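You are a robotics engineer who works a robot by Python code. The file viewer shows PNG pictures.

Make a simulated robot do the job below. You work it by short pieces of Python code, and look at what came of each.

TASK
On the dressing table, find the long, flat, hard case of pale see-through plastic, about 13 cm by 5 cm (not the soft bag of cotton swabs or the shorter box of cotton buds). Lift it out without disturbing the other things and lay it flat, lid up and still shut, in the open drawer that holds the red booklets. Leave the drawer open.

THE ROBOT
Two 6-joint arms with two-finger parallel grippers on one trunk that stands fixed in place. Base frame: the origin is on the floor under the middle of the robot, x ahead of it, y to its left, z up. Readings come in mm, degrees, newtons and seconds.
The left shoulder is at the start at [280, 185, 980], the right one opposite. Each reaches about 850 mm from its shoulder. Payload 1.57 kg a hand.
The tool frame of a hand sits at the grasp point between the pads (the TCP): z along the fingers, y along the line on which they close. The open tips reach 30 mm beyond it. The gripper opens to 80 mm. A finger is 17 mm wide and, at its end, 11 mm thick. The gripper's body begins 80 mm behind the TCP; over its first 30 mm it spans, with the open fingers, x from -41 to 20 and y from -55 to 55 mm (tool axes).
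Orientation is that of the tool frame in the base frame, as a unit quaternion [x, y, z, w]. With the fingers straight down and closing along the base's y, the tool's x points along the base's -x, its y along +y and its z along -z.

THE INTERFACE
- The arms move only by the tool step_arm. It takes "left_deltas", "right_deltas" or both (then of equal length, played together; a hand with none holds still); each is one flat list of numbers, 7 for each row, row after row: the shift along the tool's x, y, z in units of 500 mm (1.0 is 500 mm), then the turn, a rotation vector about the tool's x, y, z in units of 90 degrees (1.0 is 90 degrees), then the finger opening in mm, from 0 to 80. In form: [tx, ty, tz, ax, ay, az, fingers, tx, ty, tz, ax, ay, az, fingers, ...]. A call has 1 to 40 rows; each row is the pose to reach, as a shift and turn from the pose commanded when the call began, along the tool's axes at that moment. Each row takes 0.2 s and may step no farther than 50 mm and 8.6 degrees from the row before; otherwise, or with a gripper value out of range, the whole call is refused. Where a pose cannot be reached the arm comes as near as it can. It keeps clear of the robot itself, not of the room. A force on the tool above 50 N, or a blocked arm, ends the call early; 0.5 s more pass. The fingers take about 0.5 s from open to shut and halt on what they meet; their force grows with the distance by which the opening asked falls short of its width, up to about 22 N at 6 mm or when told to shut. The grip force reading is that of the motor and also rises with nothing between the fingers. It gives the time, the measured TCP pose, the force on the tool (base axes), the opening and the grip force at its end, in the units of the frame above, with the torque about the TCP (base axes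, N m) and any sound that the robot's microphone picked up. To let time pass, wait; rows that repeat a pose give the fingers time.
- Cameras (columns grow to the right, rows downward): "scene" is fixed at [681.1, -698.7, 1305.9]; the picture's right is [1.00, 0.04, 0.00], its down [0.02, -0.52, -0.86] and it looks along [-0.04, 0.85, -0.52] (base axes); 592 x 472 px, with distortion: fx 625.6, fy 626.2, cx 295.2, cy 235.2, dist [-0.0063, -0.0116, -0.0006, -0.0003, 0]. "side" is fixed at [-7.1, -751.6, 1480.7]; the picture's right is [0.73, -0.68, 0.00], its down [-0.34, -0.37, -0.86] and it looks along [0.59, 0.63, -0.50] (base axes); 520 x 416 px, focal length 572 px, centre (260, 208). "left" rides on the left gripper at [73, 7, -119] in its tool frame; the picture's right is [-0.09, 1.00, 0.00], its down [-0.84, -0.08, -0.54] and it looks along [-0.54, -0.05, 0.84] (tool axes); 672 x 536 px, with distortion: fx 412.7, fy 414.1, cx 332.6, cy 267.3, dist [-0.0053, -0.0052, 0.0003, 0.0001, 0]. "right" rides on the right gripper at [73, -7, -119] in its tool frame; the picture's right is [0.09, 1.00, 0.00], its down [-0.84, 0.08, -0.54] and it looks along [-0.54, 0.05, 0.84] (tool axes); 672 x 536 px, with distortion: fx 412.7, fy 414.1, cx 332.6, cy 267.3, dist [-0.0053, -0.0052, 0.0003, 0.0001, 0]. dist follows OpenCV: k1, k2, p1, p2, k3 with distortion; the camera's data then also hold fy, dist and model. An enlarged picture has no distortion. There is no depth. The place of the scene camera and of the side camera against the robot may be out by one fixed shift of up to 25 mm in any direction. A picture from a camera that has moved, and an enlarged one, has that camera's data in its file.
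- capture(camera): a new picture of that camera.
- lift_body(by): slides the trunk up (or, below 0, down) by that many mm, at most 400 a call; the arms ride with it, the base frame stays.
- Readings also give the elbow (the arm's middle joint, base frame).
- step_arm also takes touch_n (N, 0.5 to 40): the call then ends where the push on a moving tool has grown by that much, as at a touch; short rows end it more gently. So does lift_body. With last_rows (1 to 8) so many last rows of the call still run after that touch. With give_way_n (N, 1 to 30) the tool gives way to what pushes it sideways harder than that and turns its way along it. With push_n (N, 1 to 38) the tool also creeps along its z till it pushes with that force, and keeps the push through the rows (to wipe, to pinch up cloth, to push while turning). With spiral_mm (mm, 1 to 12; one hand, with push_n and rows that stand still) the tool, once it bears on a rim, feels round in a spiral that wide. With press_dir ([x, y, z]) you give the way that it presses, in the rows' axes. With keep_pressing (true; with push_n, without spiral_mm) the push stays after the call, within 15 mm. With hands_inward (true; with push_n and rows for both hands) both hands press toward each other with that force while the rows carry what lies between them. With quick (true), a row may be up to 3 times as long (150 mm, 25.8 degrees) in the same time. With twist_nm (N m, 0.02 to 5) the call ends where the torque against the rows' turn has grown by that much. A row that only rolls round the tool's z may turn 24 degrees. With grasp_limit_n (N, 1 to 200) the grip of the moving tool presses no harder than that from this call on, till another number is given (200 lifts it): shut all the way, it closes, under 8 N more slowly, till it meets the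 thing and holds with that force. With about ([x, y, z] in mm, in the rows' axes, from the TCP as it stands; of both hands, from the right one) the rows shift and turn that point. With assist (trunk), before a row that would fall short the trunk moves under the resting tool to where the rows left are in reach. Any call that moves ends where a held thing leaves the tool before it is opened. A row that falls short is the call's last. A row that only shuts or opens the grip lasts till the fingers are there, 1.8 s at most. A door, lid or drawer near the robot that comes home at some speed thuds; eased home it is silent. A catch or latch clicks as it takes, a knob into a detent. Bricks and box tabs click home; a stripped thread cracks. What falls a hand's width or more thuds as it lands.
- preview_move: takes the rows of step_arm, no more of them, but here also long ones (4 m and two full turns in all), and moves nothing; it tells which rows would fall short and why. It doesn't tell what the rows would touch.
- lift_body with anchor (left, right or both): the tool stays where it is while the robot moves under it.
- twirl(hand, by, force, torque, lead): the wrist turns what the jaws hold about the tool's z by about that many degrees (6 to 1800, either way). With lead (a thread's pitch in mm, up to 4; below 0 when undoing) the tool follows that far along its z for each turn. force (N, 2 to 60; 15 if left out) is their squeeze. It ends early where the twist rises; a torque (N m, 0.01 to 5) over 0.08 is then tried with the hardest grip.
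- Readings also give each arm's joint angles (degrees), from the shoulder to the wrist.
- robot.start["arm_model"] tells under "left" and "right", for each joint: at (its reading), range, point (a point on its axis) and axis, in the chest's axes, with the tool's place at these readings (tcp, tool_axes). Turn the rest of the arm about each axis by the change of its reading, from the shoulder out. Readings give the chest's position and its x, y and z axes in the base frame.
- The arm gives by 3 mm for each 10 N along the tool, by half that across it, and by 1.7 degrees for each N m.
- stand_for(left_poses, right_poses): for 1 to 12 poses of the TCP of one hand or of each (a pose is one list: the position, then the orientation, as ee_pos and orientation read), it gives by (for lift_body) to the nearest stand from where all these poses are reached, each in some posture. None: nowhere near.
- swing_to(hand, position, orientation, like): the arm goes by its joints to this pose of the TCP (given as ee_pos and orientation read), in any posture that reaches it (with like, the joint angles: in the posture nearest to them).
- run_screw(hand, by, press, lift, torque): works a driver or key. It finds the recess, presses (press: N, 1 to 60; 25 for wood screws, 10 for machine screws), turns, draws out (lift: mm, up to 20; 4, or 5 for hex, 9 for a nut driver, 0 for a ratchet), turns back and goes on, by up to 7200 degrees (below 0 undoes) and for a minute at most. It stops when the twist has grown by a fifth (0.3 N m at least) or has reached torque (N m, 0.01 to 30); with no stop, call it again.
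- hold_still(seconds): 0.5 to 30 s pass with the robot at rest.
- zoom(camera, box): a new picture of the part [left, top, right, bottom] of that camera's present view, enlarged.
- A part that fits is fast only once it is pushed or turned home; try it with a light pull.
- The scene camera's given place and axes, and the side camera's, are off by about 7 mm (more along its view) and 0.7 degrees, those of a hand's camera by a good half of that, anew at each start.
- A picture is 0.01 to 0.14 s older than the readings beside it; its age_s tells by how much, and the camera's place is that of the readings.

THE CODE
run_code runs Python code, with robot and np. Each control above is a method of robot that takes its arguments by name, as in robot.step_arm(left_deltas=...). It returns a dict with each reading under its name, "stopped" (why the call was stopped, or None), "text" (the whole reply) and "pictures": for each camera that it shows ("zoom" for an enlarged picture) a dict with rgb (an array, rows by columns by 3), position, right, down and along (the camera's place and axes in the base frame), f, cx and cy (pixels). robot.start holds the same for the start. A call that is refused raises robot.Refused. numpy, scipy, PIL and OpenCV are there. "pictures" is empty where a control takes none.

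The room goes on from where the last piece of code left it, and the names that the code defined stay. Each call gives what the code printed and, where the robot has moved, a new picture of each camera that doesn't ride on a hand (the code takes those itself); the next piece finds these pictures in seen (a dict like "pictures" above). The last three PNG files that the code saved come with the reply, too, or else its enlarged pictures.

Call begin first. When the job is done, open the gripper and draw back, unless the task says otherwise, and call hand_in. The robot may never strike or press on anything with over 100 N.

Request:
begin()

```text
The code runs in /workdir/runs/start0.
t: 0.0
left_ee_pos: [565.4, 157.7, 1059.9]
left_orientation: [0.0, 1.0, 0.0, 0.0]
left_force: [0.6, -0.4, -0.6]
left_moment: [0.01, -0.01, -0.01]
left_gripper_width: 80.0
left_grip_force: 0.0
left_joint angles: [-5.2, -7.2, 0.0, 109.1, 0.0, 78.1, 5.2]
left_elbow: [273.2, 184.7, 1310.4]
right_ee_pos: [550.5, -257.9, 1059.8]
right_orientation: [0.0, 1.0, 0.0, 0.0]
right_force: [-0.5, 1.2, -0.2]
right_moment: [0.02, 0.03, 0.0]
right_gripper_width: 79.8
right_grip_force: 0.1
right_joint angles: [14.9, -8.1, 0.0, 110.0, 0.0, 78.1, -14.9]
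right_elbow: [270.3, -181.1, 1311.1]
trunk travel left (down, up): [-575.0, 415.0]
chest position: [280.8, -0.8, 980.4]
chest axes: [[1.0, -0.0002, -0.0001], [0.0002, 1.0, 0.0], [0.0001, 0.0, 1.0]]
at 0 s; pictures: scene, side
```

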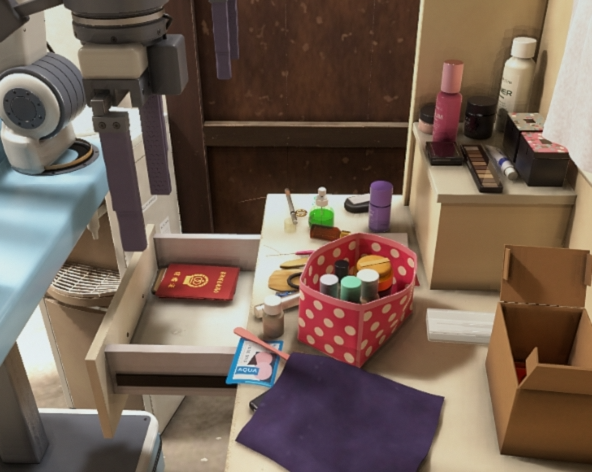

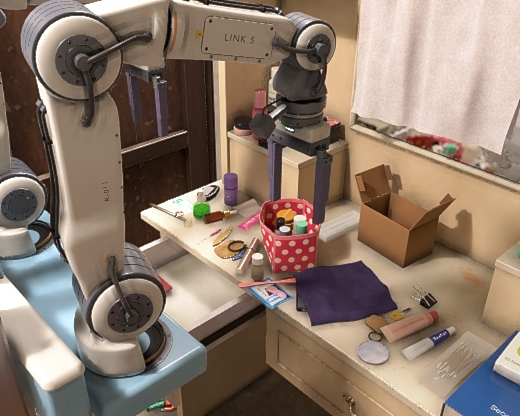

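```python
from PIL import Image
import json
print(robot.start.keys())
print(json.dumps(robot.start['arm_model']))
def sv(p,name,scale=1):
    im=Image.fromarray(np.asarray(p['rgb']).astype(np.uint8))
    if scale!=1: im=im.resize((int(im.width*scale),int(im.height*scale)),Image.LANCZOS)
    im.save(name)
z=robot.zoom(camera='scene',box=[380,240,560,384]); sv(z['pictures']['zoom'],'z1.png')
print({k:v for k,v in z['pictures']['zoom'].items() if k!='rgb'}, z['pictures']['zoom']['rgb'].shape)
l=robot.capture(camera='left'); sv(l['pictures']['left'],'l.png')
r=robot.capture(camera='right'); sv(r['pictures']['right'],'r.png')
print({k:v for k,v in r['pictures']['right'].items() if k!='rgb'})
print({k:v for k,v in robot.start['pictures']['scene'].items() if k!='rgb'})
```

```text
dict_keys(['stopped', 'text', 't', 'left_ee_pos', 'left_orientation', 'left_force', 'left_moment', 'left_gripper_width', 'left_grip_force', 'left_joint angles', 'left_elbow', 'right_ee_pos', 'right_orientation', 'right_force', 'right_moment', 'right_gripper_width', 'right_grip_force', 'right_joint angles', 'right_elbow', 'trunk travel left (down, up)', 'chest position', 'chest axes', 'pictures', 'arm_model'])
{"left": {"at": [-5.22, -7.2, 0.0, 109.13, 0.0, 78.08, 5.2], "range": [[-112.0, 112.0], [-18.0, 155.0], [0.0, 0.0], [2.0, 147.0], [-164.0, 164.0], [-115.0, 115.0], [-172.0, 172.0]], "point": [[-0.1, 185.0, -99.9], [-0.1, 185.0, 0.1], [-12.4, 186.1, 97.9], [-6.0, 185.6, 330.6], [92.1, 176.6, 346.0], [285.2, 159.0, 305.1], [285.2, 159.0, 235.1]], "axis": [[-0.0001, 0.0, 1.0], [0.0909, 0.9959, 0.0], [0.0, 0.0, 0.0], [0.0909, 0.9959, 0.0], [-0.9744, 0.089, 0.2066], [0.0909, 0.9959, 0.0], [0.0001, -0.0001, 1.0]], "slides": [false, false, false, false, false, false, false], "tcp": [285.2, 159.0, 80.1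], "tool_axes": [[-1.0, 0.0003, 0.0001], [0.0003, 1.0, 0.0001], [-0.0001, 0.0001, -1.0]]}, "right": {"at": [14.95, -8.14, 0.0, 110.0, -0.01, 78.13, -14.94], "range": [[-112.0, 112.0], [-18.0, 155.0], [0.0, 0.0], [2.0, 147.0], [-164.0, 164.0], [-115.0, 115.0], [-172.0, 172.0]], "point": [[-0.1, -185.0, -99.9], [-0.1, -185.0, 0.1], [-13.6, -181.4, 97.7], [-11.1, -182.1, 330.4], [84.1, -207.5, 346.0], [271.5, -257.5, 305.3], [271.5, -257.5, 235.3]], "axis": [[0.0001, 0.0, -1.0], [0.258, 0.9662, 0.0], [0.0, 0.0, 0.0], [0.258, 0.9662, 0.0], [0.9455, -0.2524, -0.2055], [0.2579, 0.9662, -0.0001], [0.0002, -0.0001, -1.0]], "slides": [false, false, false, false, false, false, false], "tcp": [271.5, -257.5, 80.3], "tool_axes": [[-1.0, 0.0001, -0.0002], [0.0001, 1.0, -0.0001], [0.0002, -0.0001, -1.0]]}}
{'position': array([ 681.1, -698.7, 1305.9]), 'right': array([0.999 , 0.0443, 0.    ]), 'down': array([ 0.0229, -0.5175, -0.8554]), 'along': array([-0.0379,  0.8545, -0.518 ]), 'f': 2049.6, 'cx': -278.1, 'cy': -14.2, 'age_s': 0.026} (476, 592, 3)
{'position': array([ 479.1, -265. , 1178.8]), 'right': array([-0.0916,  0.9958, -0.0011]), 'down': array([0.8368, 0.0775, 0.542 ]), 'along': array([ 0.5398,  0.0487, -0.8404]), 'f': 412.7, 'cx': 332.6, 'cy': 267.3, 'fy': 414.1, 'dist': array([-0.0053, -0.0052,  0.0003,  0.0001,  0.    ]), 'model': 'radial', 'age_s': 0.024}
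{'position': array([ 681.1, -698.7, 1305.9]), 'right': array([0.999 , 0.0443, 0.    ]), 'down': array([ 0.0229, -0.5175, -0.8554]), 'along': array([-0.0379,  0.8545, -0.518 ]), 'f': 625.6, 'cx': 295.2, 'cy': 235.2, 'fy': 626.2, 'dist': array([-0.0063, -0.0116, -0.0006, -0.0003,  0.    ]), 'model': 'radial', 'age_s': 0.026}
at 0 s; pictures: z1.png, l.png, r.png
```

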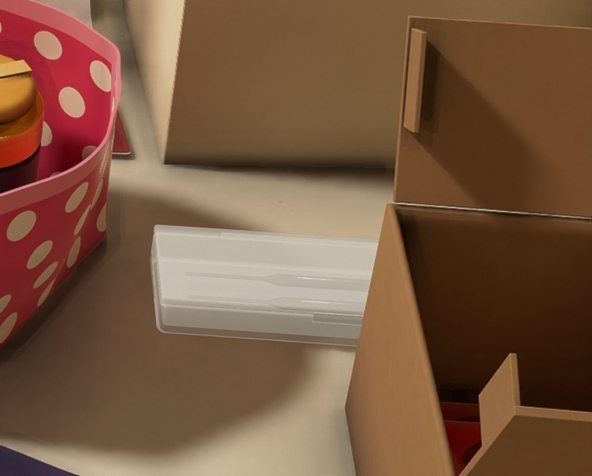

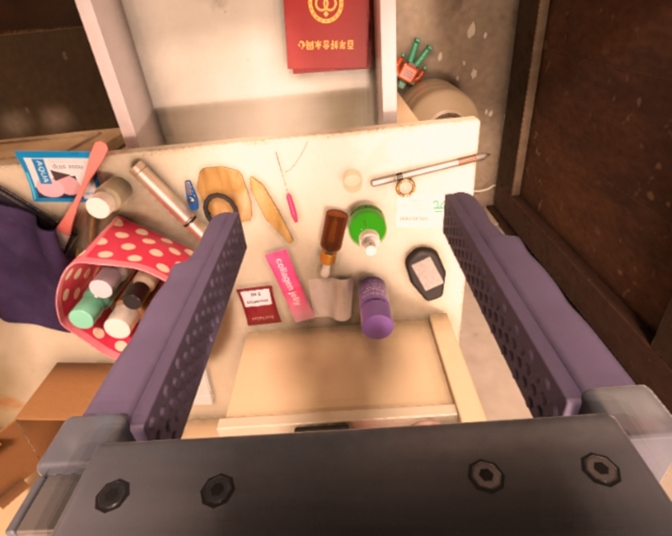

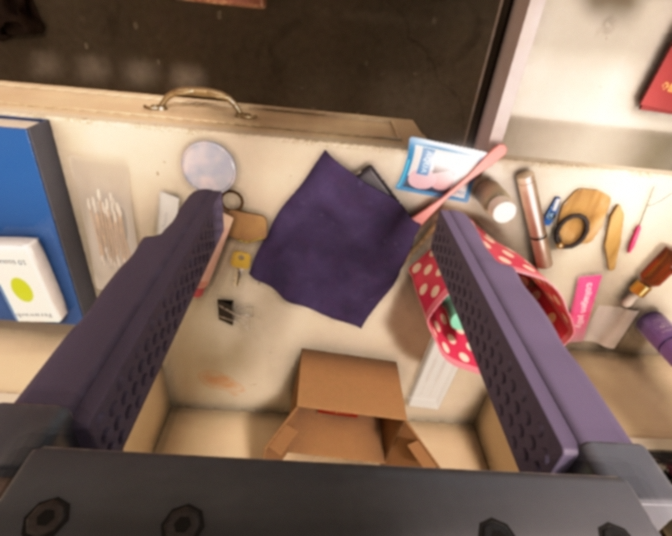

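```python
import cv2
from scipy.spatial.transform import Rotation as R
def ray(p,u,v):
    f=p['f']; fy=p.get('fy',f)
    if 'dist' in p and p['dist'] is not None:
        K=np.array([[f,0,p['cx']],[0,fy,p['cy']],[0,0,1]])
        x,y=cv2.undistortPoints(np.array([[[u,v]]],float),K,np.array(p['dist'],float))[0,0]
    else: x,y=(u-p['cx'])/f,(v-p['cy'])/fy
    d=x*np.array(p['right'])+y*np.array(p['down'])+np.array(p['along'])
    return np.array(p['position'],float),d/np.linalg.norm(d)
def onz(p,u,v,z):
    o,d=ray(p,u,v); return o+d*(z-o[2])/d[2]
def tri(*obs):
    A=np.zeros((3,3));b=np.zeros(3);rs=[]
    for p,u,v in obs:
        o,d=ray(p,u,v);M=np.eye(3)-np.outer(d,d);A+=M;b+=M@o;rs.append((o,M))
    X=np.linalg.solve(A,b)
    return X.round(1),[round(float(np.linalg.norm(M@(X-o))),1) for o,M in rs]
def proj(p,X):
    X=np.array(X,float)-p['position'];c=np.array([X@p['right'],X@p['down'],X@p['along']])
    f=p['f']; fy=p.get('fy',f)
    K=np.array([[f,0,p['cx']],[0,fy,p['cy']],[0,0,1]])
    return cv2.projectPoints(c[None],np.zeros(3),np.zeros(3),K,np.array(p.get('dist',np.zeros(5)),float))[0][0,0]
L0=l['pictures']['left'];R0=r['pictures']['right'];S0=robot.start['pictures']['scene'];D0=robot.start['pictures']['side'];Z0=z['pictures']['zoom']
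print('spoon tip',tri((L0,101,143),(R0,503,147),(S0,235,330)))
print('hairclip tip',tri((L0,293,243),(R0,609,270)))
print('blue pack corner',tri((L0,16,152),(R0,411,137),(S0,227,383)))
print('cloth corner',tri((R0,361,326),(S0,444,397)))
print('table corner',tri((L0,478,118),(S0,267,194)))
print('book corner',tri((L0,288,68),(R0,642,106),(S0,231,299)))
z2=robot.zoom(camera='side',box=[290,150,470,294]); sv(z2['pictures']['zoom'],'z1.png')
z3=robot.zoom(camera='right',box=[360,300,520,428]); sv(z3['pictures']['zoom'],'z2.png')
z4=robot.zoom(camera='side',box=[340,272,520,416]); sv(z4['pictures']['zoom'],'z3.png')
```

```text
spoon tip (array([581.8, -77.4, 775.7]), [7.2, 10.2, 9.4])
hairclip tip (array([722.9,  96.7, 757.2]), [0.3, 0.3])
blue pack corner (array([ 582.6, -169.1,  772.4]), [7.8, 9.9, 8.5])
cloth corner (array([ 819.2, -195.9,  790. ]), [6.9, 6.9])
table corner (array([589.3, 286.1, 794. ]), [2.1, 2.1])
book corner (array([544.9, 106.9, 685.9]), [4.9, 9.7, 7.9])
at 0 s; pictures: z1.png, z2.png, z3.png
```

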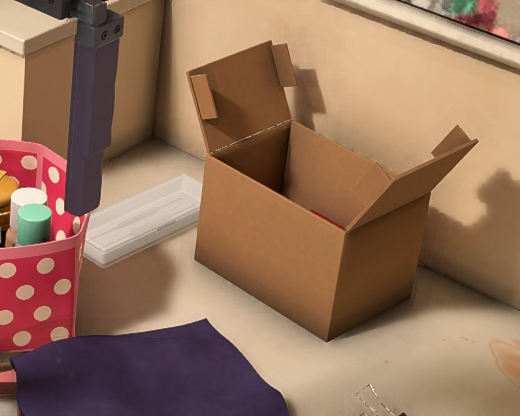

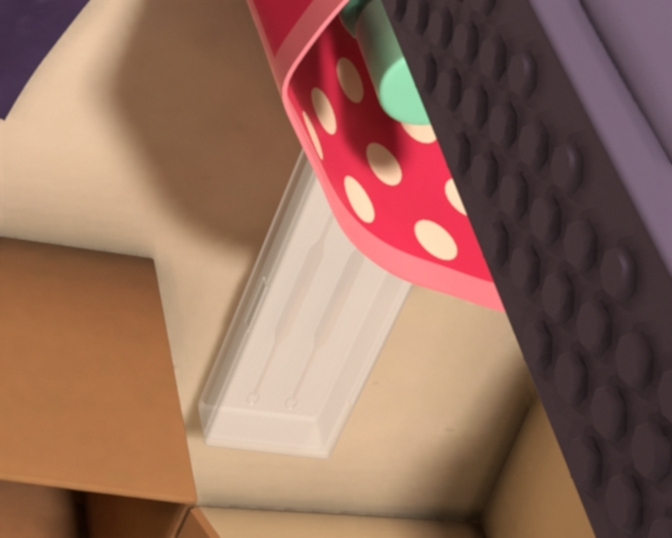

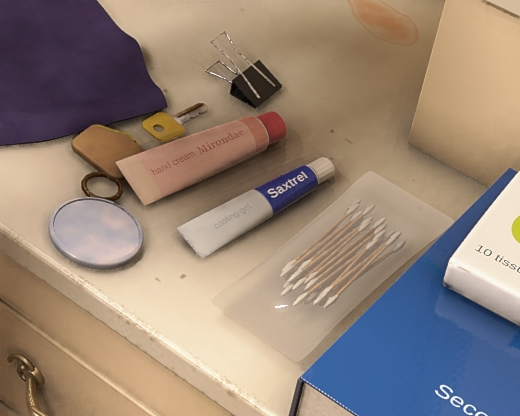

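```python
Z2=z2['pictures']['zoom'];Z3=z3['pictures']['zoom']
print('case far left top',tri((Z3,327,457),(Z2,187,174)))
print('case near right top',tri((Z0,162,302),(Z2,104,252)))
print('case near right bot',tri((Z0,159,331),(Z2,104,267)))
for zz in (770,790):
    print(zz,[onz(Z3,*q,zz).round() for q in [(205,441),(327,457),(200,405)]],[onz(Z0,*q,zz).round() for q in [(155,225),(162,302),(159,331)]])
print('box top near-left',tri((Z0,388,205),(Z2,206,155),(Z3,195,500)))
print('box bot near-left',tri((Z0,346,407),(Z2,195,259),(Z3,153,259)))
print('box flap top near',tri((Z0,408,16),(Z2,189,71)))
print('box flap top far',tri((S0,590,250),(Z2,271,41)))
print('shelf bottom corner',tri((Z0,163,162),(L0,213,419)))
print(onz(S0,430,288,775),onz(S0,438,195,920))
print('pouch',tri((Z0,120,95),(Z3,497,307)))
for q in [(153,235),(261,237),(103,345),(235,356),(148,225),(88,358)]:
    print(q,onz(S0,*q,740).round())
sv(L0,'l.png',1.5);sv(S0,'s.png',2)
```

```text
case far left top (array([889.1, -95.7, 842. ]), [2.0, 2.0])
case near right top (array([825.5, -70.2, 785. ]), [0.0, 0.0])
case near right bot (array([825.7, -71.1, 771.3]), [0.2, 0.2])
770 [array([ 976., -105.,  770.]), array([981., -59., 770.]), array([ 957., -110.,  770.])] [array([834.,  -2., 770.]), array([830., -52., 770.]), array([826., -70., 770.])]
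790 [array([ 952., -112.,  790.]), array([956., -69., 790.]), array([ 934., -118.,  790.])] [array([828., -28., 790.]), array([824., -76., 790.]), array([821., -93., 790.])]
box top near-left (array([ 875.7, -133.2,  877.1]), [8.2, 11.1, 10.7])
box bot near-left (array([ 875.6, -133.1,  785.8]), [8.2, 11.2, 10.5])
box flap top near (array([893. , -83.5, 924.9]), [2.0, 2.0])
box flap top far (array([988.8, -87.7, 921. ]), [3.3, 3.3])
shelf bottom corner (array([851.6, -20.9, 850.7]), [37.6, 37.6])
[842.5083168   39.25189152 775.        ] [838.415234    49.48067107 920.        ]
pouch (array([794.6, -80. , 881. ]), [7.3, 7.3])
(153, 235) [391. 224. 740.]
(261, 237) [581. 226. 740.]
(103, 345) [392. -64. 740.]
(235, 356) [574. -77. 740.]
(148, 225) [374. 258. 740.]
(88, 358) [380. -90. 740.]
at 0 s; pictures: l.png, s.png
```

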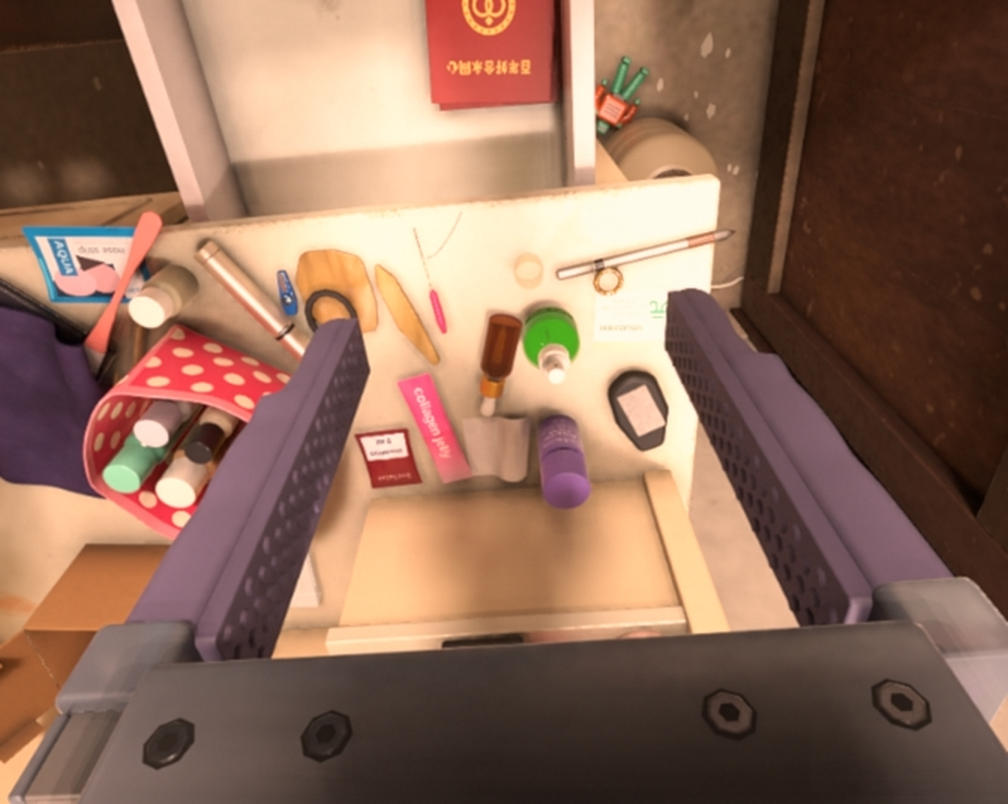

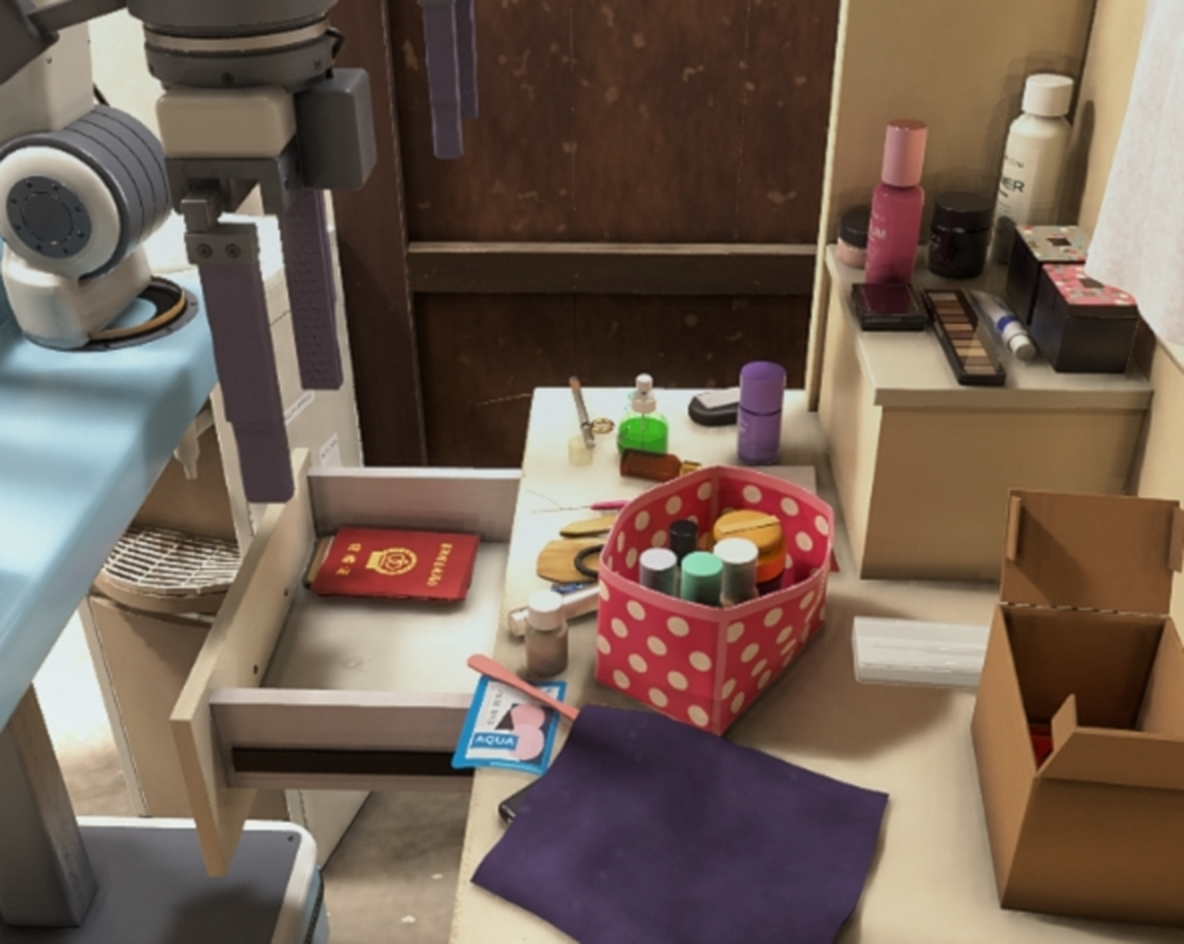

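```python
state={'last':robot.start}
def upd(o): state['last']=o; return o
def pose(h):
    o=state['last']; return np.array(o[h+'_ee_pos'],float),R.from_quat(o[h+'_orientation'])
R_DOWN=R.from_quat([0,1,0,0])
def ori(yaw=0,tilt=0,roll=0):
    # tilt>0: fingers point forward (+x); yaw about base z
    return R.from_euler('z',yaw,degrees=True)*R.from_euler('x',roll,degrees=True)*R.from_euler('y',-tilt,degrees=True)*R_DOWN
def rows_to(h,wps,g,step=25,astep=5):
    p0,r0=pose(h); rows=[]; pp,rp=p0,r0
    for p,r in wps:
        p=np.array(p,float); r=rp if r is None else r
        rv=(rp.inv()*r).as_rotvec()
        n=max(1,int(np.ceil(max(np.linalg.norm(p-pp)/step,np.degrees(np.linalg.norm(rv))/astep))))
        for i in range(1,n+1):
            s=i/n; pi=pp+(p-pp)*s; ri=rp*R.from_rotvec(rv*s)
            rows.append(list(r0.inv().apply(pi-p0)/500)+list(np.degrees((r0.inv()*ri).as_rotvec())/90)+[g])
        pp,rp=p,r
    return rows
def flat(rows): return [float(x) for r in rows for x in r]
def brief(o,h):
    p,r=np.array(o[h+'_ee_pos']),R.from_quat(o[h+'_orientation'])
    print('stopped',o['stopped'],'| pos',p,'z',r.apply([0,0,1]).round(3),'y',r.apply([0,1,0]).round(3),'F',o[h+'_force'],'M',o[h+'_moment'],'w',o[h+'_gripper_width'],'gf',o[h+'_grip_force'],'\n  q',o[h+'_joint angles'],'chest',o['chest position'],[ (k,o[k]) for k in o if 'sound' in k or 'heard' in k])
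def go(h,wps,g,step=25,astep=5,**kw):
    rows=rows_to(h,wps,g,step,astep)
    o=upd(robot.step_arm(**{h+'_deltas':flat(rows)},**kw)); brief(o,h); return o
def prev(h,wps,g,step=25,astep=5):
    rows=rows_to(h,wps,g,step,astep)
    o=robot.preview_move(**{h+'_deltas':flat(rows)}); print(o['text']); return o
def cap(c,name=None,scale=1):
    p=robot.capture(camera=c)['pictures'][c]
    if name: sv(p,name,scale)
    return p
def zm(c,box,name=None,scale=1):
    p=robot.zoom(camera=c,box=box)['pictures']['zoom']
    if name: sv(p,name,scale)
    return p
print(ori(0,20).apply([0,0,1]))
prev('right',[([720,-70,1040],ori())],80)
o=go('right',[([720,-70,1040],ori())],80)
print(o['text'])
R1=cap('right','r.png',1.5)
```

```text
[ 0.34202014  0.         -0.93969262]
every row is in reach
stopped None | pos [ 719.5  -69.8 1040.3] z [-0.002  0.    -1.   ] y [0. 1. 0.] F [0.0, -0.1, -0.1] M [0.02, -0.03, 0.0] w 79.8 gf 0.1 
  q [-14.8, 22.9, 0.0, 74.6, -0.1, 82.6, 14.8] chest [280.8, -0.7, 980.4] []
t: 2.9
left_ee_pos: [565.4, 157.7, 1059.8]
left_orientation: [0.0, 1.0, 0.0, 0.0]
left_force: [1.5, -0.9, 0.4]
left_moment: [-0.01, 0.02, 0.0]
left_gripper_width: 80.0
left_grip_force: 0.0
left_joint angles: [-5.2, -7.2, 0.0, 109.1, 0.0, 78.1, 5.2]
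left_elbow: [275.4, 187.6, 1310.8]
right_ee_pos: [719.5, -69.8, 1040.3]
right_orientation: [0.0, 1.0, 0.0, -0.001]
right_force: [0.0, -0.1, -0.1]
right_moment: [0.02, -0.03, 0.0]
right_gripper_width: 79.8
right_grip_force: 0.1
right_joint angles: [-14.8, 22.9, 0.0, 74.6, -0.1, 82.6, 14.8]
right_elbow: [435.5, -142.8, 1267.3]
right joints allow a turn about the tool's z of: [150.0, -180.0]
trunk travel left (down, up): [-575.0, 415.0]
chest position: [280.8, -0.7, 980.4]
chest axes: [[1.0, -0.0001, -0.0001], [0.0001, 1.0, 0.0], [0.0001, 0.0, 1.0]]
at 3 s; pictures: scene, side, r.png
```

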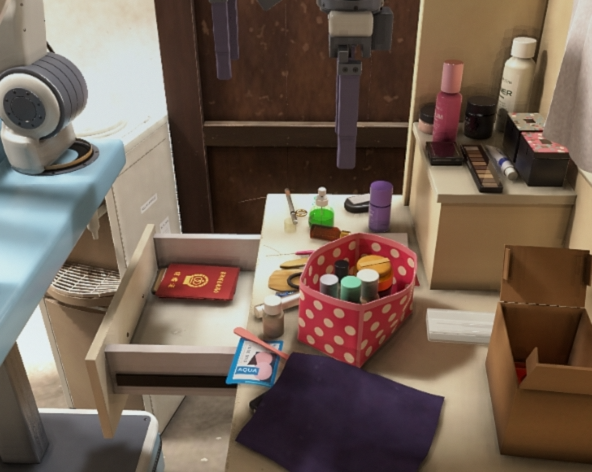

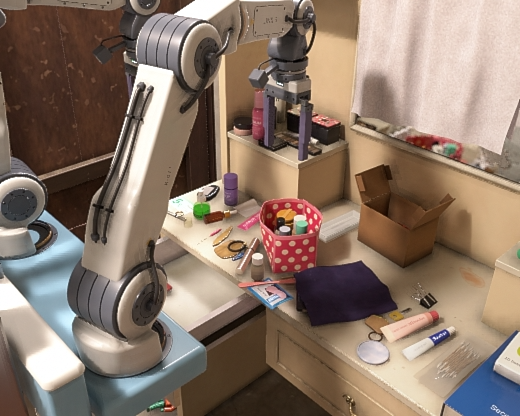

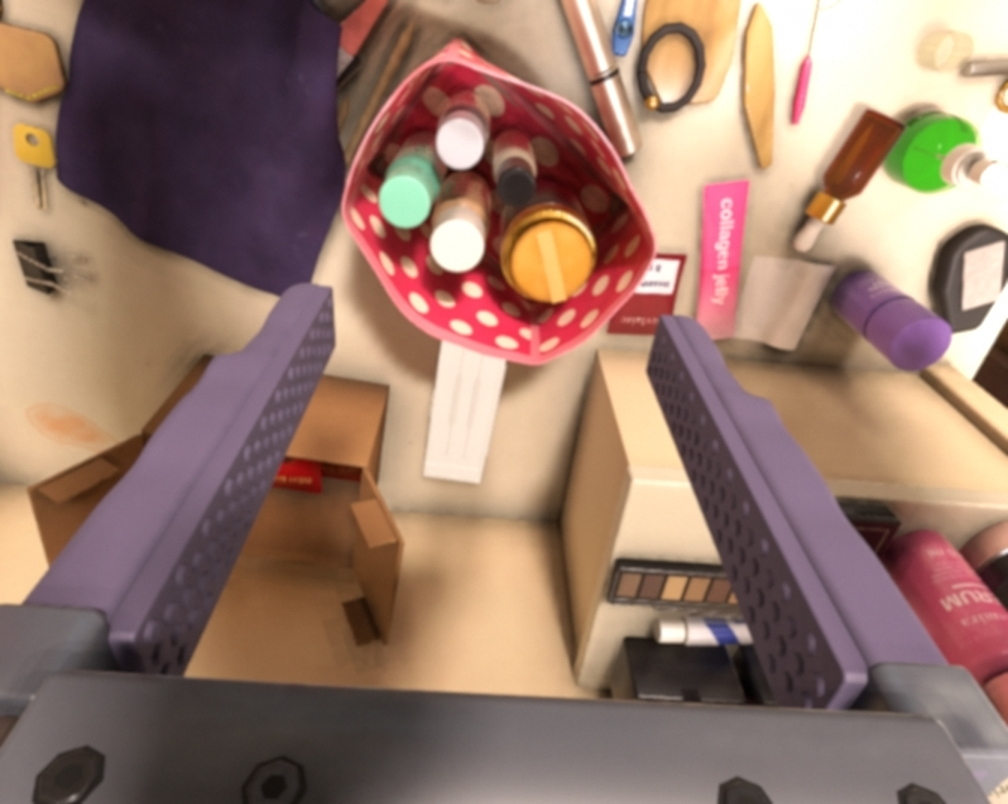

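```python
A1=zm('right',[200,200,440,392],'a1.png',1.5)
prev('right',[([810,-50,1020],ori())],80)
o=go('right',[([810,-50,1020],ori())],80)
R2=cap('right','r.png',1.5)
c=proj(R2,[900,-50,780]);print(c)
A2=zm('right',[int(c[0]-120),int(c[1]-96),int(c[0]+120),int(c[1]+96)],'a2.png',1.5)
```

```text
every row is in reach
stopped None | pos [ 811.2  -52.9 1022.7] z [-0.002  0.    -1.   ] y [0. 1. 0.] F [0.7, 1.1, 1.2] M [-0.01, -0.03, 0.02] w 79.8 gf 0.0 
  q [-14.0, 46.1, 0.0, 38.1, 0.0, 95.9, 14.1] chest [280.8, -0.7, 980.4] []
[327.24980552 203.88750827]
at 4 s; pictures: scene, side, a1.png, r.png, a2.png
```

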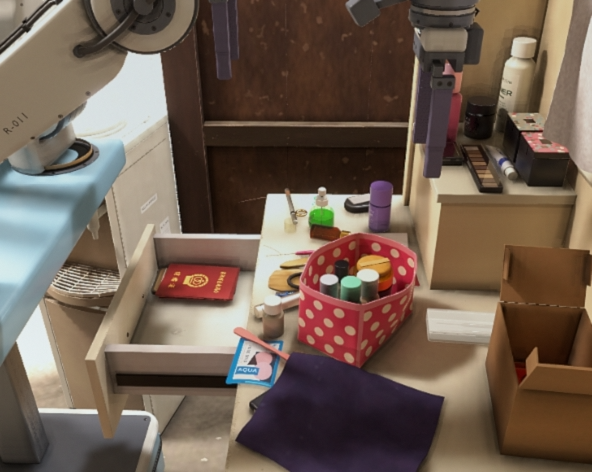

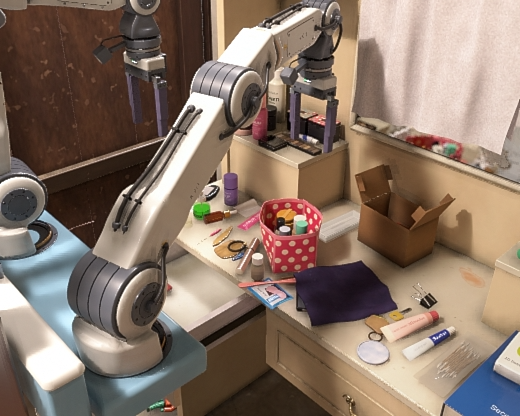

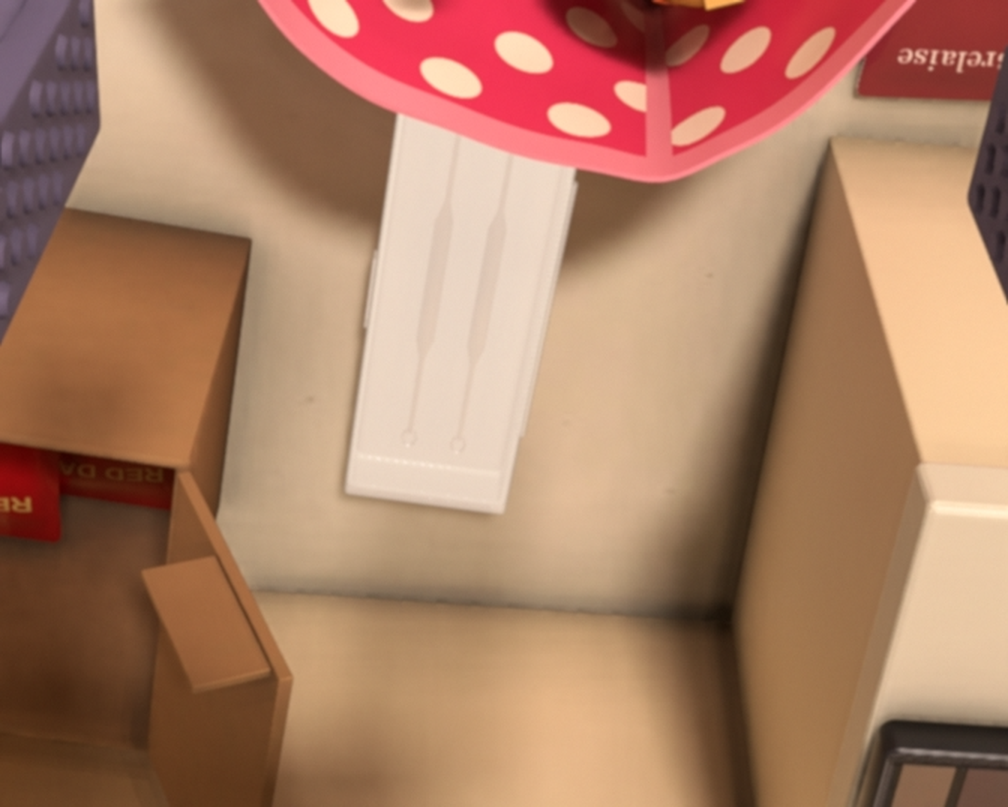

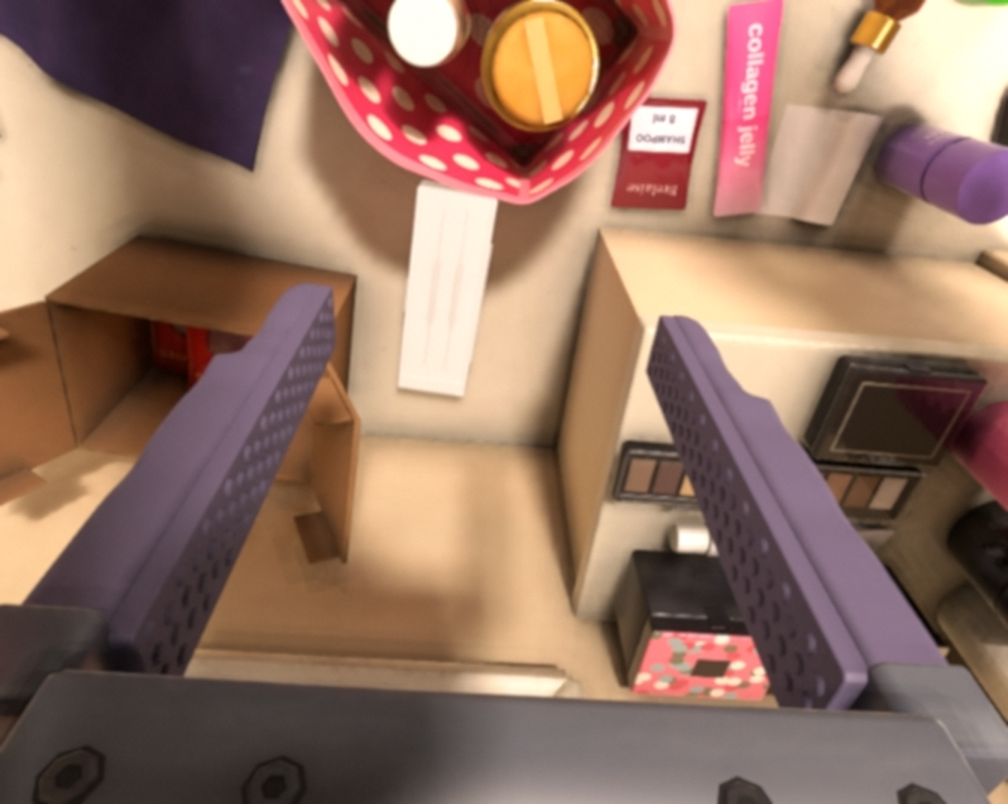

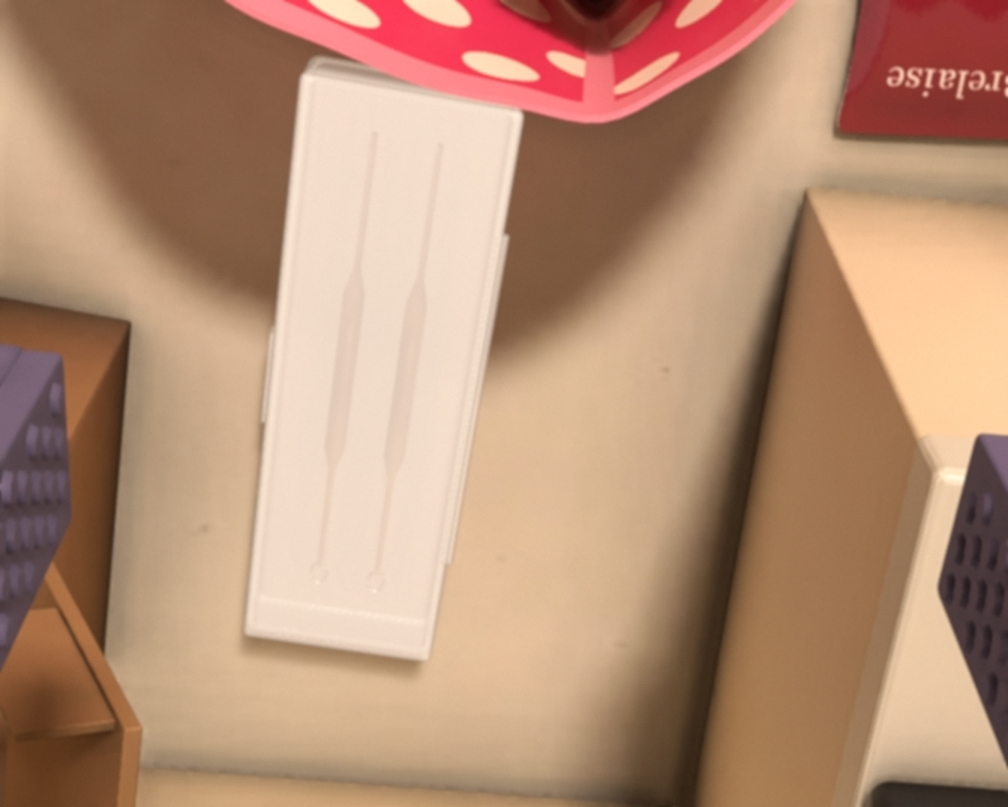

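```python
s=1/1.5
def P(p,u,v,k=1.5): return (p,(u+0.5)/k-0.5,(v+0.5)/k-0.5)
print(A2['position'],R2['position'])
print('case far -y top',tri(P(A1,346,493),P(A2,245,635),(Z3,205,443)))
print('case far +y top',tri(P(A1,503,514),P(A2,427,660),(Z3,327,457)))
print('loop1',tri(P(A1,409,438),P(A2,318,573),(Z3,253,399)))
print('loop2',tri(P(A1,458,444),P(A2,375,581),(Z3,291,403)))
print('box bottom corner',tri(P(A1,251,239),P(A2,130,322),(Z3,153,259)))
print('box top corner',tri(P(A1,188,470),P(A2,52,566),(Z3,195,500)))
print('flap near top',tri(P(A1,292,679),P(A2,141,729)))
print('flap far top',tri(P(R1,386,640),P(R2,347,560)))
print('shelf bottom corner',tri(P(A1,832,140),P(A2,807,191)))
print('shelf top corner',tri(P(A1,930,510),P(A2,938,478)))
print('pouch far rim',tri(P(A1,658,182),P(A2,596,123)))
print('wall corner',tri(P(R1,558,520),P(R2,556,447)))
print('spot',tri(P(A1,310,399),P(A2,204,528)), tri(P(A1,709,274),P(A2,665,369)))
print('sachet corner',tri(P(A1,857,95),P(A2,838,133)))
print('white cap',tri(P(R1,457,245),P(R2,421,30)),'jar',tri(P(R1,549,261),P(R2,542,72)))
```

```text
[ 738.9  -59.7 1141.8] [ 738.9  -59.7 1141.8]
case far -y top (array([ 966. , -108.5,  779.6]), [0.5, 0.3, 0.6])
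case far +y top (array([970. , -63.7, 779. ]), [0.5, 0.3, 0.3])
loop1 (array([952.8, -92.1, 769.7]), [0.4, 0.3, 0.1])
loop2 (array([954.1, -78.1, 769.2]), [0.4, 0.3, 0.1])
box bottom corner (array([ 893.8, -137.4,  764. ]), [0.4, 0.3, 0.1])
box top corner (array([ 905.3, -136.3,  851.2]), [3.9, 3.5, 2.4])
flap near top (array([ 901.4, -107.2,  914. ]), [0.4, 0.4])
flap far top (array([1003.3, -119.8,  902.6]), [0.5, 0.5])
shelf bottom corner (array([849.2,  11.7, 765.5]), [0.2, 0.2])
shelf top corner (array([843.5,   8.4, 918.4]), [0.5, 0.5])
pouch far rim (array([814.7, -42. , 856.6]), [0.4, 0.4])
wall corner (array([1020.4,    9. ,  760.8]), [1.2, 1.2])
spot (array([ 947.5, -121.4,  761.5]), [0.3, 0.3]) (array([895.1, -13.4, 761.5]), [0.4, 0.4])
sachet corner (array([836.4,  16.1, 764.3]), [0.4, 0.4])
white cap (array([750.8, -90. , 854.4]), [0.1, 0.1]) jar (array([763. , -39.1, 831.2]), [0.7, 0.7])
at 4 s; pictures: none, as the robot has not moved
```

```python
C=[onz(*P(A2,*q),779.3) for q in [(302,75),(523,111),(427,660),(245,635)]]
print(np.round(C,1)); C=np.array(C); cc=C.mean(0); ax=((C[2]+C[3])-(C[0]+C[1]))/2
print('centre',cc,'len',np.linalg.norm(ax),'yaw',np.degrees(np.arctan2(ax[1],ax[0])),'w',np.linalg.norm(C[1]-C[0]),np.linalg.norm(C[2]-C[3]))
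print('near bottom',onz(*P(A2,312,58),763))
print('hinge',onz(*P(A2,508,235),775),onz(*P(A2,452,564),775),'latch',onz(*P(A2,271,328),775),onz(*P(A2,262,420),775))
for q in [(345,210),(370,280),(420,330),(480,352),(535,365),(590,338),(655,255),(620,170),(550,95),(455,50)]:
    print('rim',onz(*P(R1,*q),857).round())
cyaw=np.degrees(np.arctan2(ax[1],ax[0]))
for h in ('right','left'):
  for tilt in (0,5,10,15,20,25):
    r_=ori(cyaw,tilt); tip=np.array([cc[0]-10,cc[1]+1,766]); tcp=tip-30*r_.apply([0,0,1])
    poses=[list(tcp)+list(r_.as_quat()),list(tcp+[0,0,150])+list(r_.as_quat())]
    a=robot.stand_for(**{h+'_poses':[[float(x) for x in q] for q in poses]}); print(h,tilt,a['text'])
```

```text
[[ 831.1  -97.5  779.3]
 [ 834.1  -52.   779.3]
 [ 969.6  -63.5  779.3]
 [ 966.5 -108.4  779.3]]
centre [900.35472612 -80.33106452 779.3       ] len 135.9235509417715 yaw -4.7358325971607504 w 45.60077928641865 45.06142787430395
near bottom [831.55829673 -97.1378026  763.        ]
hinge [861.88777344 -52.70578539 775.        ] [944.33274802 -59.16572078 775.        ] latch [ 887.96612825 -103.58515106  775.        ] [ 910.56707051 -105.36579554  775.        ]
rim [ 737. -145.  857.]
rim [ 772. -134.  857.]
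rim [ 799. -107.  857.]
rim [809. -74. 857.]
rim [815. -42. 857.]
rim [795. -15. 857.]
rim [746.  10. 857.]
rim [707. -15. 857.]
rim [678. -53. 857.]
rim [665. -95. 857.]
right 0 by: None
right 5 by: None
right 10 by: 100.0
right 15 by: 100.0
right 20 by: 100.0
right 25 by: 100.0
left 0 by: None
left 5 by: None
left 10 by: None
left 15 by: None
left 20 by: None
left 25 by: None
at 4 s; pictures: scene, side
```

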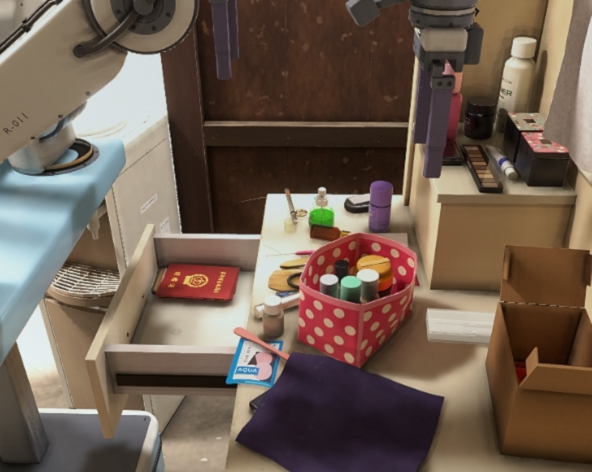

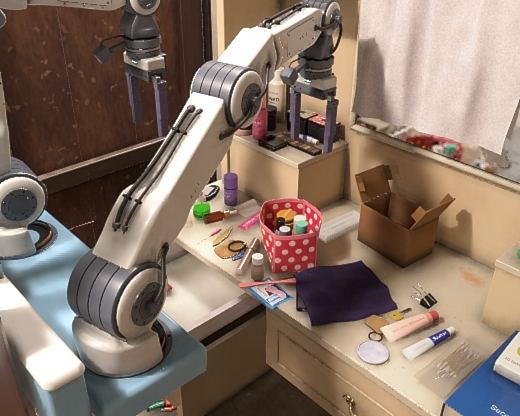

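```python
print('door base',onz(L0,500,215,0),onz(L0,520,100,0))
wp=[([500,130,1030],ori(0,-18))]
prev('left',wp,80)
o=go('left',wp,80)
print(o['right_ee_pos'])
L1=cap('left','l.png',1.5)
G1=zm('scene',[330,0,530,190],'g1.png',1.5)
G2=zm('side',[260,0,380,170],'g2.png',1.5)
```

```text
door base [1101.86500835  634.55617607    0.        ] [761.0140978  646.49970038   0.        ]
every row is in reach
stopped None | pos [ 499.6  131.  1030.3] z [-0.306 -0.002 -0.952] y [-0.     1.    -0.002] F [0.1, -0.6, 1.2] M [0.01, 0.0, 0.01] w 80.0 gf 0.1 
  q [-10.3, -4.9, 0.0, 114.9, 3.2, 87.6, 9.7] chest [280.8, -0.7, 980.4] []
[811.3, -52.7, 1022.7]
at 6 s; pictures: scene, side, l.png, g1.png, g2.png
```

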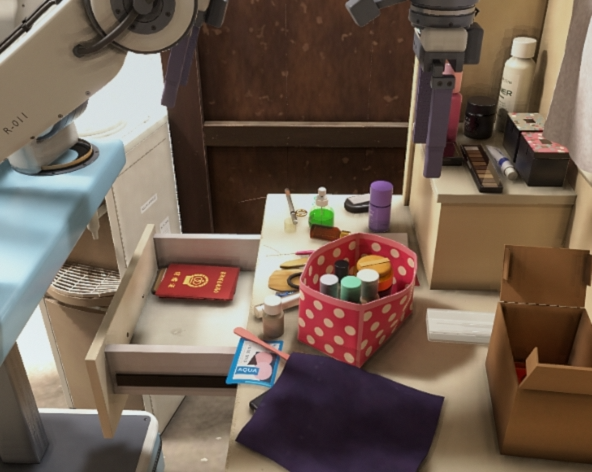

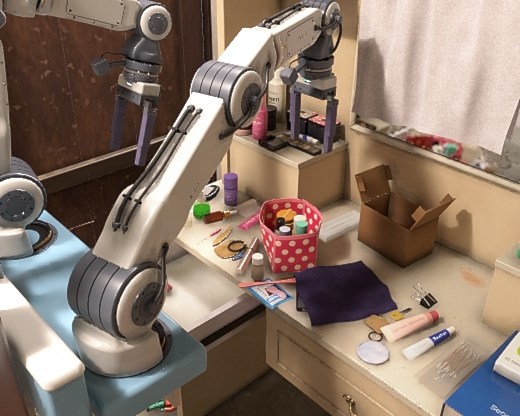

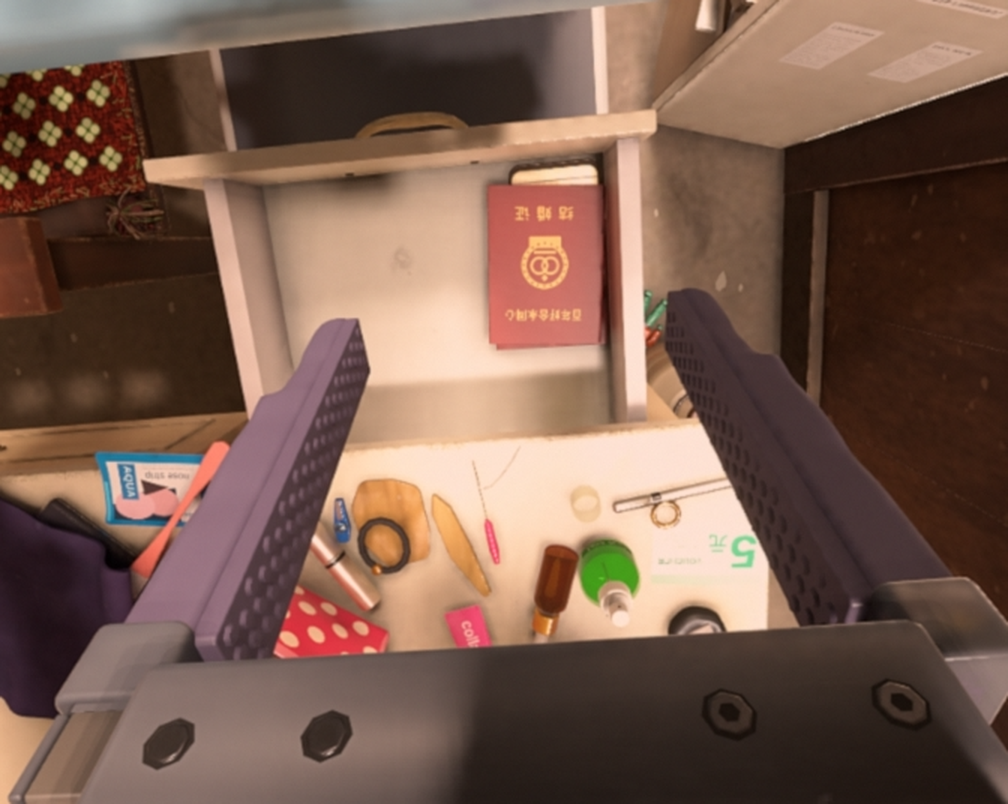

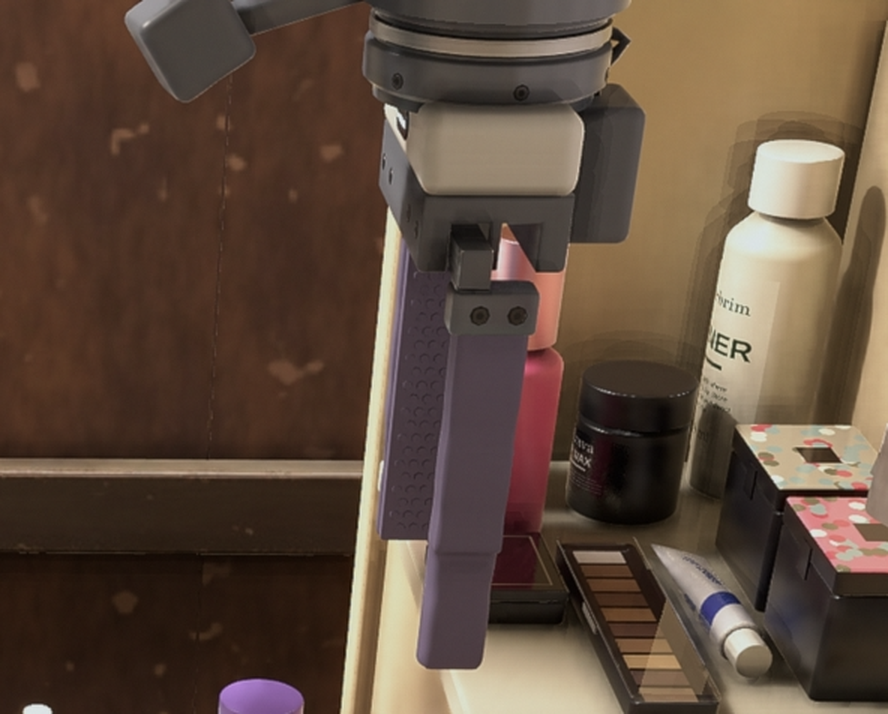

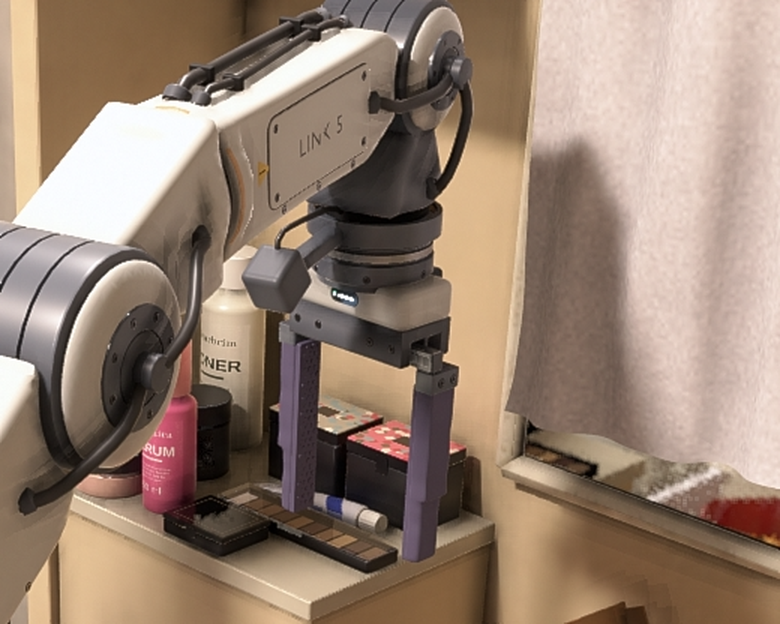

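```python
print('book corner top',tri(P(L1,490,344),P(L0,432,102)),tri(P(L1,602,342),P(L0,552,99)))
print('book corner low',tri(P(L1,497,348),P(L0,440,108)))
print('emblem',tri(P(L1,545,265),P(L0,488,4)))
print('hair clip',tri(P(L1,489,596),P(L0,438,364)),'pink tool',tri(P(L1,497,563),P(L0,443,333)))
Sx=cap('scene')
print('floor spot',tri(P(L1,402,260),(S0,177,331)))
print('spot table (scene check)', onz(S0,*proj(S0,[895,-13,762]),762))
# scene-cam offset using things seen by both
print('book corner w scene',tri(P(L1,490,344),(S0,232,298)))
print('front top -y',tri(P(L1,143,160),(S0,86,359)),'front top +y',tri(P(L1,656,111),(S0,147,225)))
print('side top -y inner',tri(P(L1,222,180),(S0,106,344)),'side top +y inner',tri(P(L1,617,140),(S0,154,237)))
for zz in (650,660,670):
    print(zz,[onz(*P(L1,*q),zz).round() for q in [(262,187),(600,153),(290,370),(402,260)]])
print('table edge',[onz(*P(L1,*q),762).round() for q in [(350,448),(520,436),(690,423)]],'spoon',onz(*P(L1,222,442),772).round())
print('trunk plate edge',tri(P(L1,600,8),(S0,124,145)), [onz(*P(L1,*q),870).round() for q in [(0,72),(300,42),(600,8)]])
```

```text
book corner top (array([547.6, 110.6, 679.4]), [0.5, 0.5]) (array([553.3, 198.2, 681. ]), [0.9, 0.9])
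book corner low (array([552.9, 115.2, 671.2]), [0.8, 0.8])
emblem (array([490.9, 157.9, 678.2]), [1.0, 1.0])
hair clip (array([714.4,  98.3, 770.8]), [0.8, 0.8]) pink tool (array([688.2, 106.2, 771.9]), [1.3, 1.3])
floor spot (array([470.7,  47.1, 676. ]), [6.4, 6.4])
spot table (scene check) [894.98840592 -13.03634075 762.        ]
book corner w scene (array([543.7, 111.5, 693.4]), [1.2, 1.2])
front top -y (array([ 390.6, -100.2,  747.2]), [7.8, 7.8]) front top +y (array([392.8, 225.5, 759.9]), [9.4, 9.4])
side top -y inner (array([404. , -56.6, 735.7]), [9.9, 9.9]) side top +y inner (array([407.3, 203.7, 749.3]), [7.7, 7.7])
650 [array([411., -61., 650.]), array([411., 208., 650.]), array([560., -64., 650.]), array([477.,  44., 650.])]
660 [array([412., -57., 660.]), array([412., 207., 660.]), array([558., -60., 660.]), array([477.,  46., 660.])]
670 [array([414., -53., 670.]), array([413., 205., 670.]), array([557., -56., 670.]), array([477.,  48., 670.])]
table edge [array([598.,  13., 762.]), array([598., 130., 762.]), array([598., 245., 762.])] spoon [583. -71. 772.]
trunk plate edge (array([389. , 171.7, 930.1]), [6.5, 6.5]) [array([376., -84., 870.]), array([378.,  52., 870.]), array([377., 181., 870.])]
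at 6 s; pictures: none, as the robot has not moved
```

```python
o=go('left',[([520,290,1060],ori())],80)
T=10
RG=ori(cyaw,T); zg=RG.apply([0,0,1]); u=ax/np.linalg.norm(ax)
tipG=cc-30*u; tipG[2]=765
def tcp(tip,r): return np.array(tip,float)-30*r.apply([0,0,1])
print(tipG,tcp(tipG,RG))
RP=ori(0,T)
path=[(tcp(tipG-160*zg,RG),RG),(tcp(tipG,RG),RG),(tcp(tipG+[0,15,140],RG),RG),(tcp([485,-20,905],RP),RP),(tcp([485,25,800],RP),RP),(tcp([485,25,665],RP),RP)]
prev('right',path,66,step=40)
a=robot.stand_for(right_poses=[[float(x) for x in list(p)+list(r.as_quat())] for p,r in path]); print(a['text'])
```

```text
stopped None | pos [ 519.8  291.2 1060.6] z [-0.004  0.002 -1.   ] y [-0.002  1.     0.002] F [0.3, -0.7, -0.2] M [0.0, -0.01, 0.0] w 80.0 gf 0.0 
  q [23.8, -11.2, 0.0, 112.9, -0.2, 78.5, -23.7] chest [280.8, -0.7, 980.4] []
[870.45714768 -77.85421093 765.        ] [865.26548767 -77.42410982 794.54423259]
right hand would fall short: row 27, 28, 29 (row 27: the arm would meet the robot's body; short by 13.0 mm and 0.0 degrees; another posture of the arm reaches the last pose; with assist the robot looks for a place from which the rows are in reach)
by: 0.0
at 8 s; pictures: scene, side
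```

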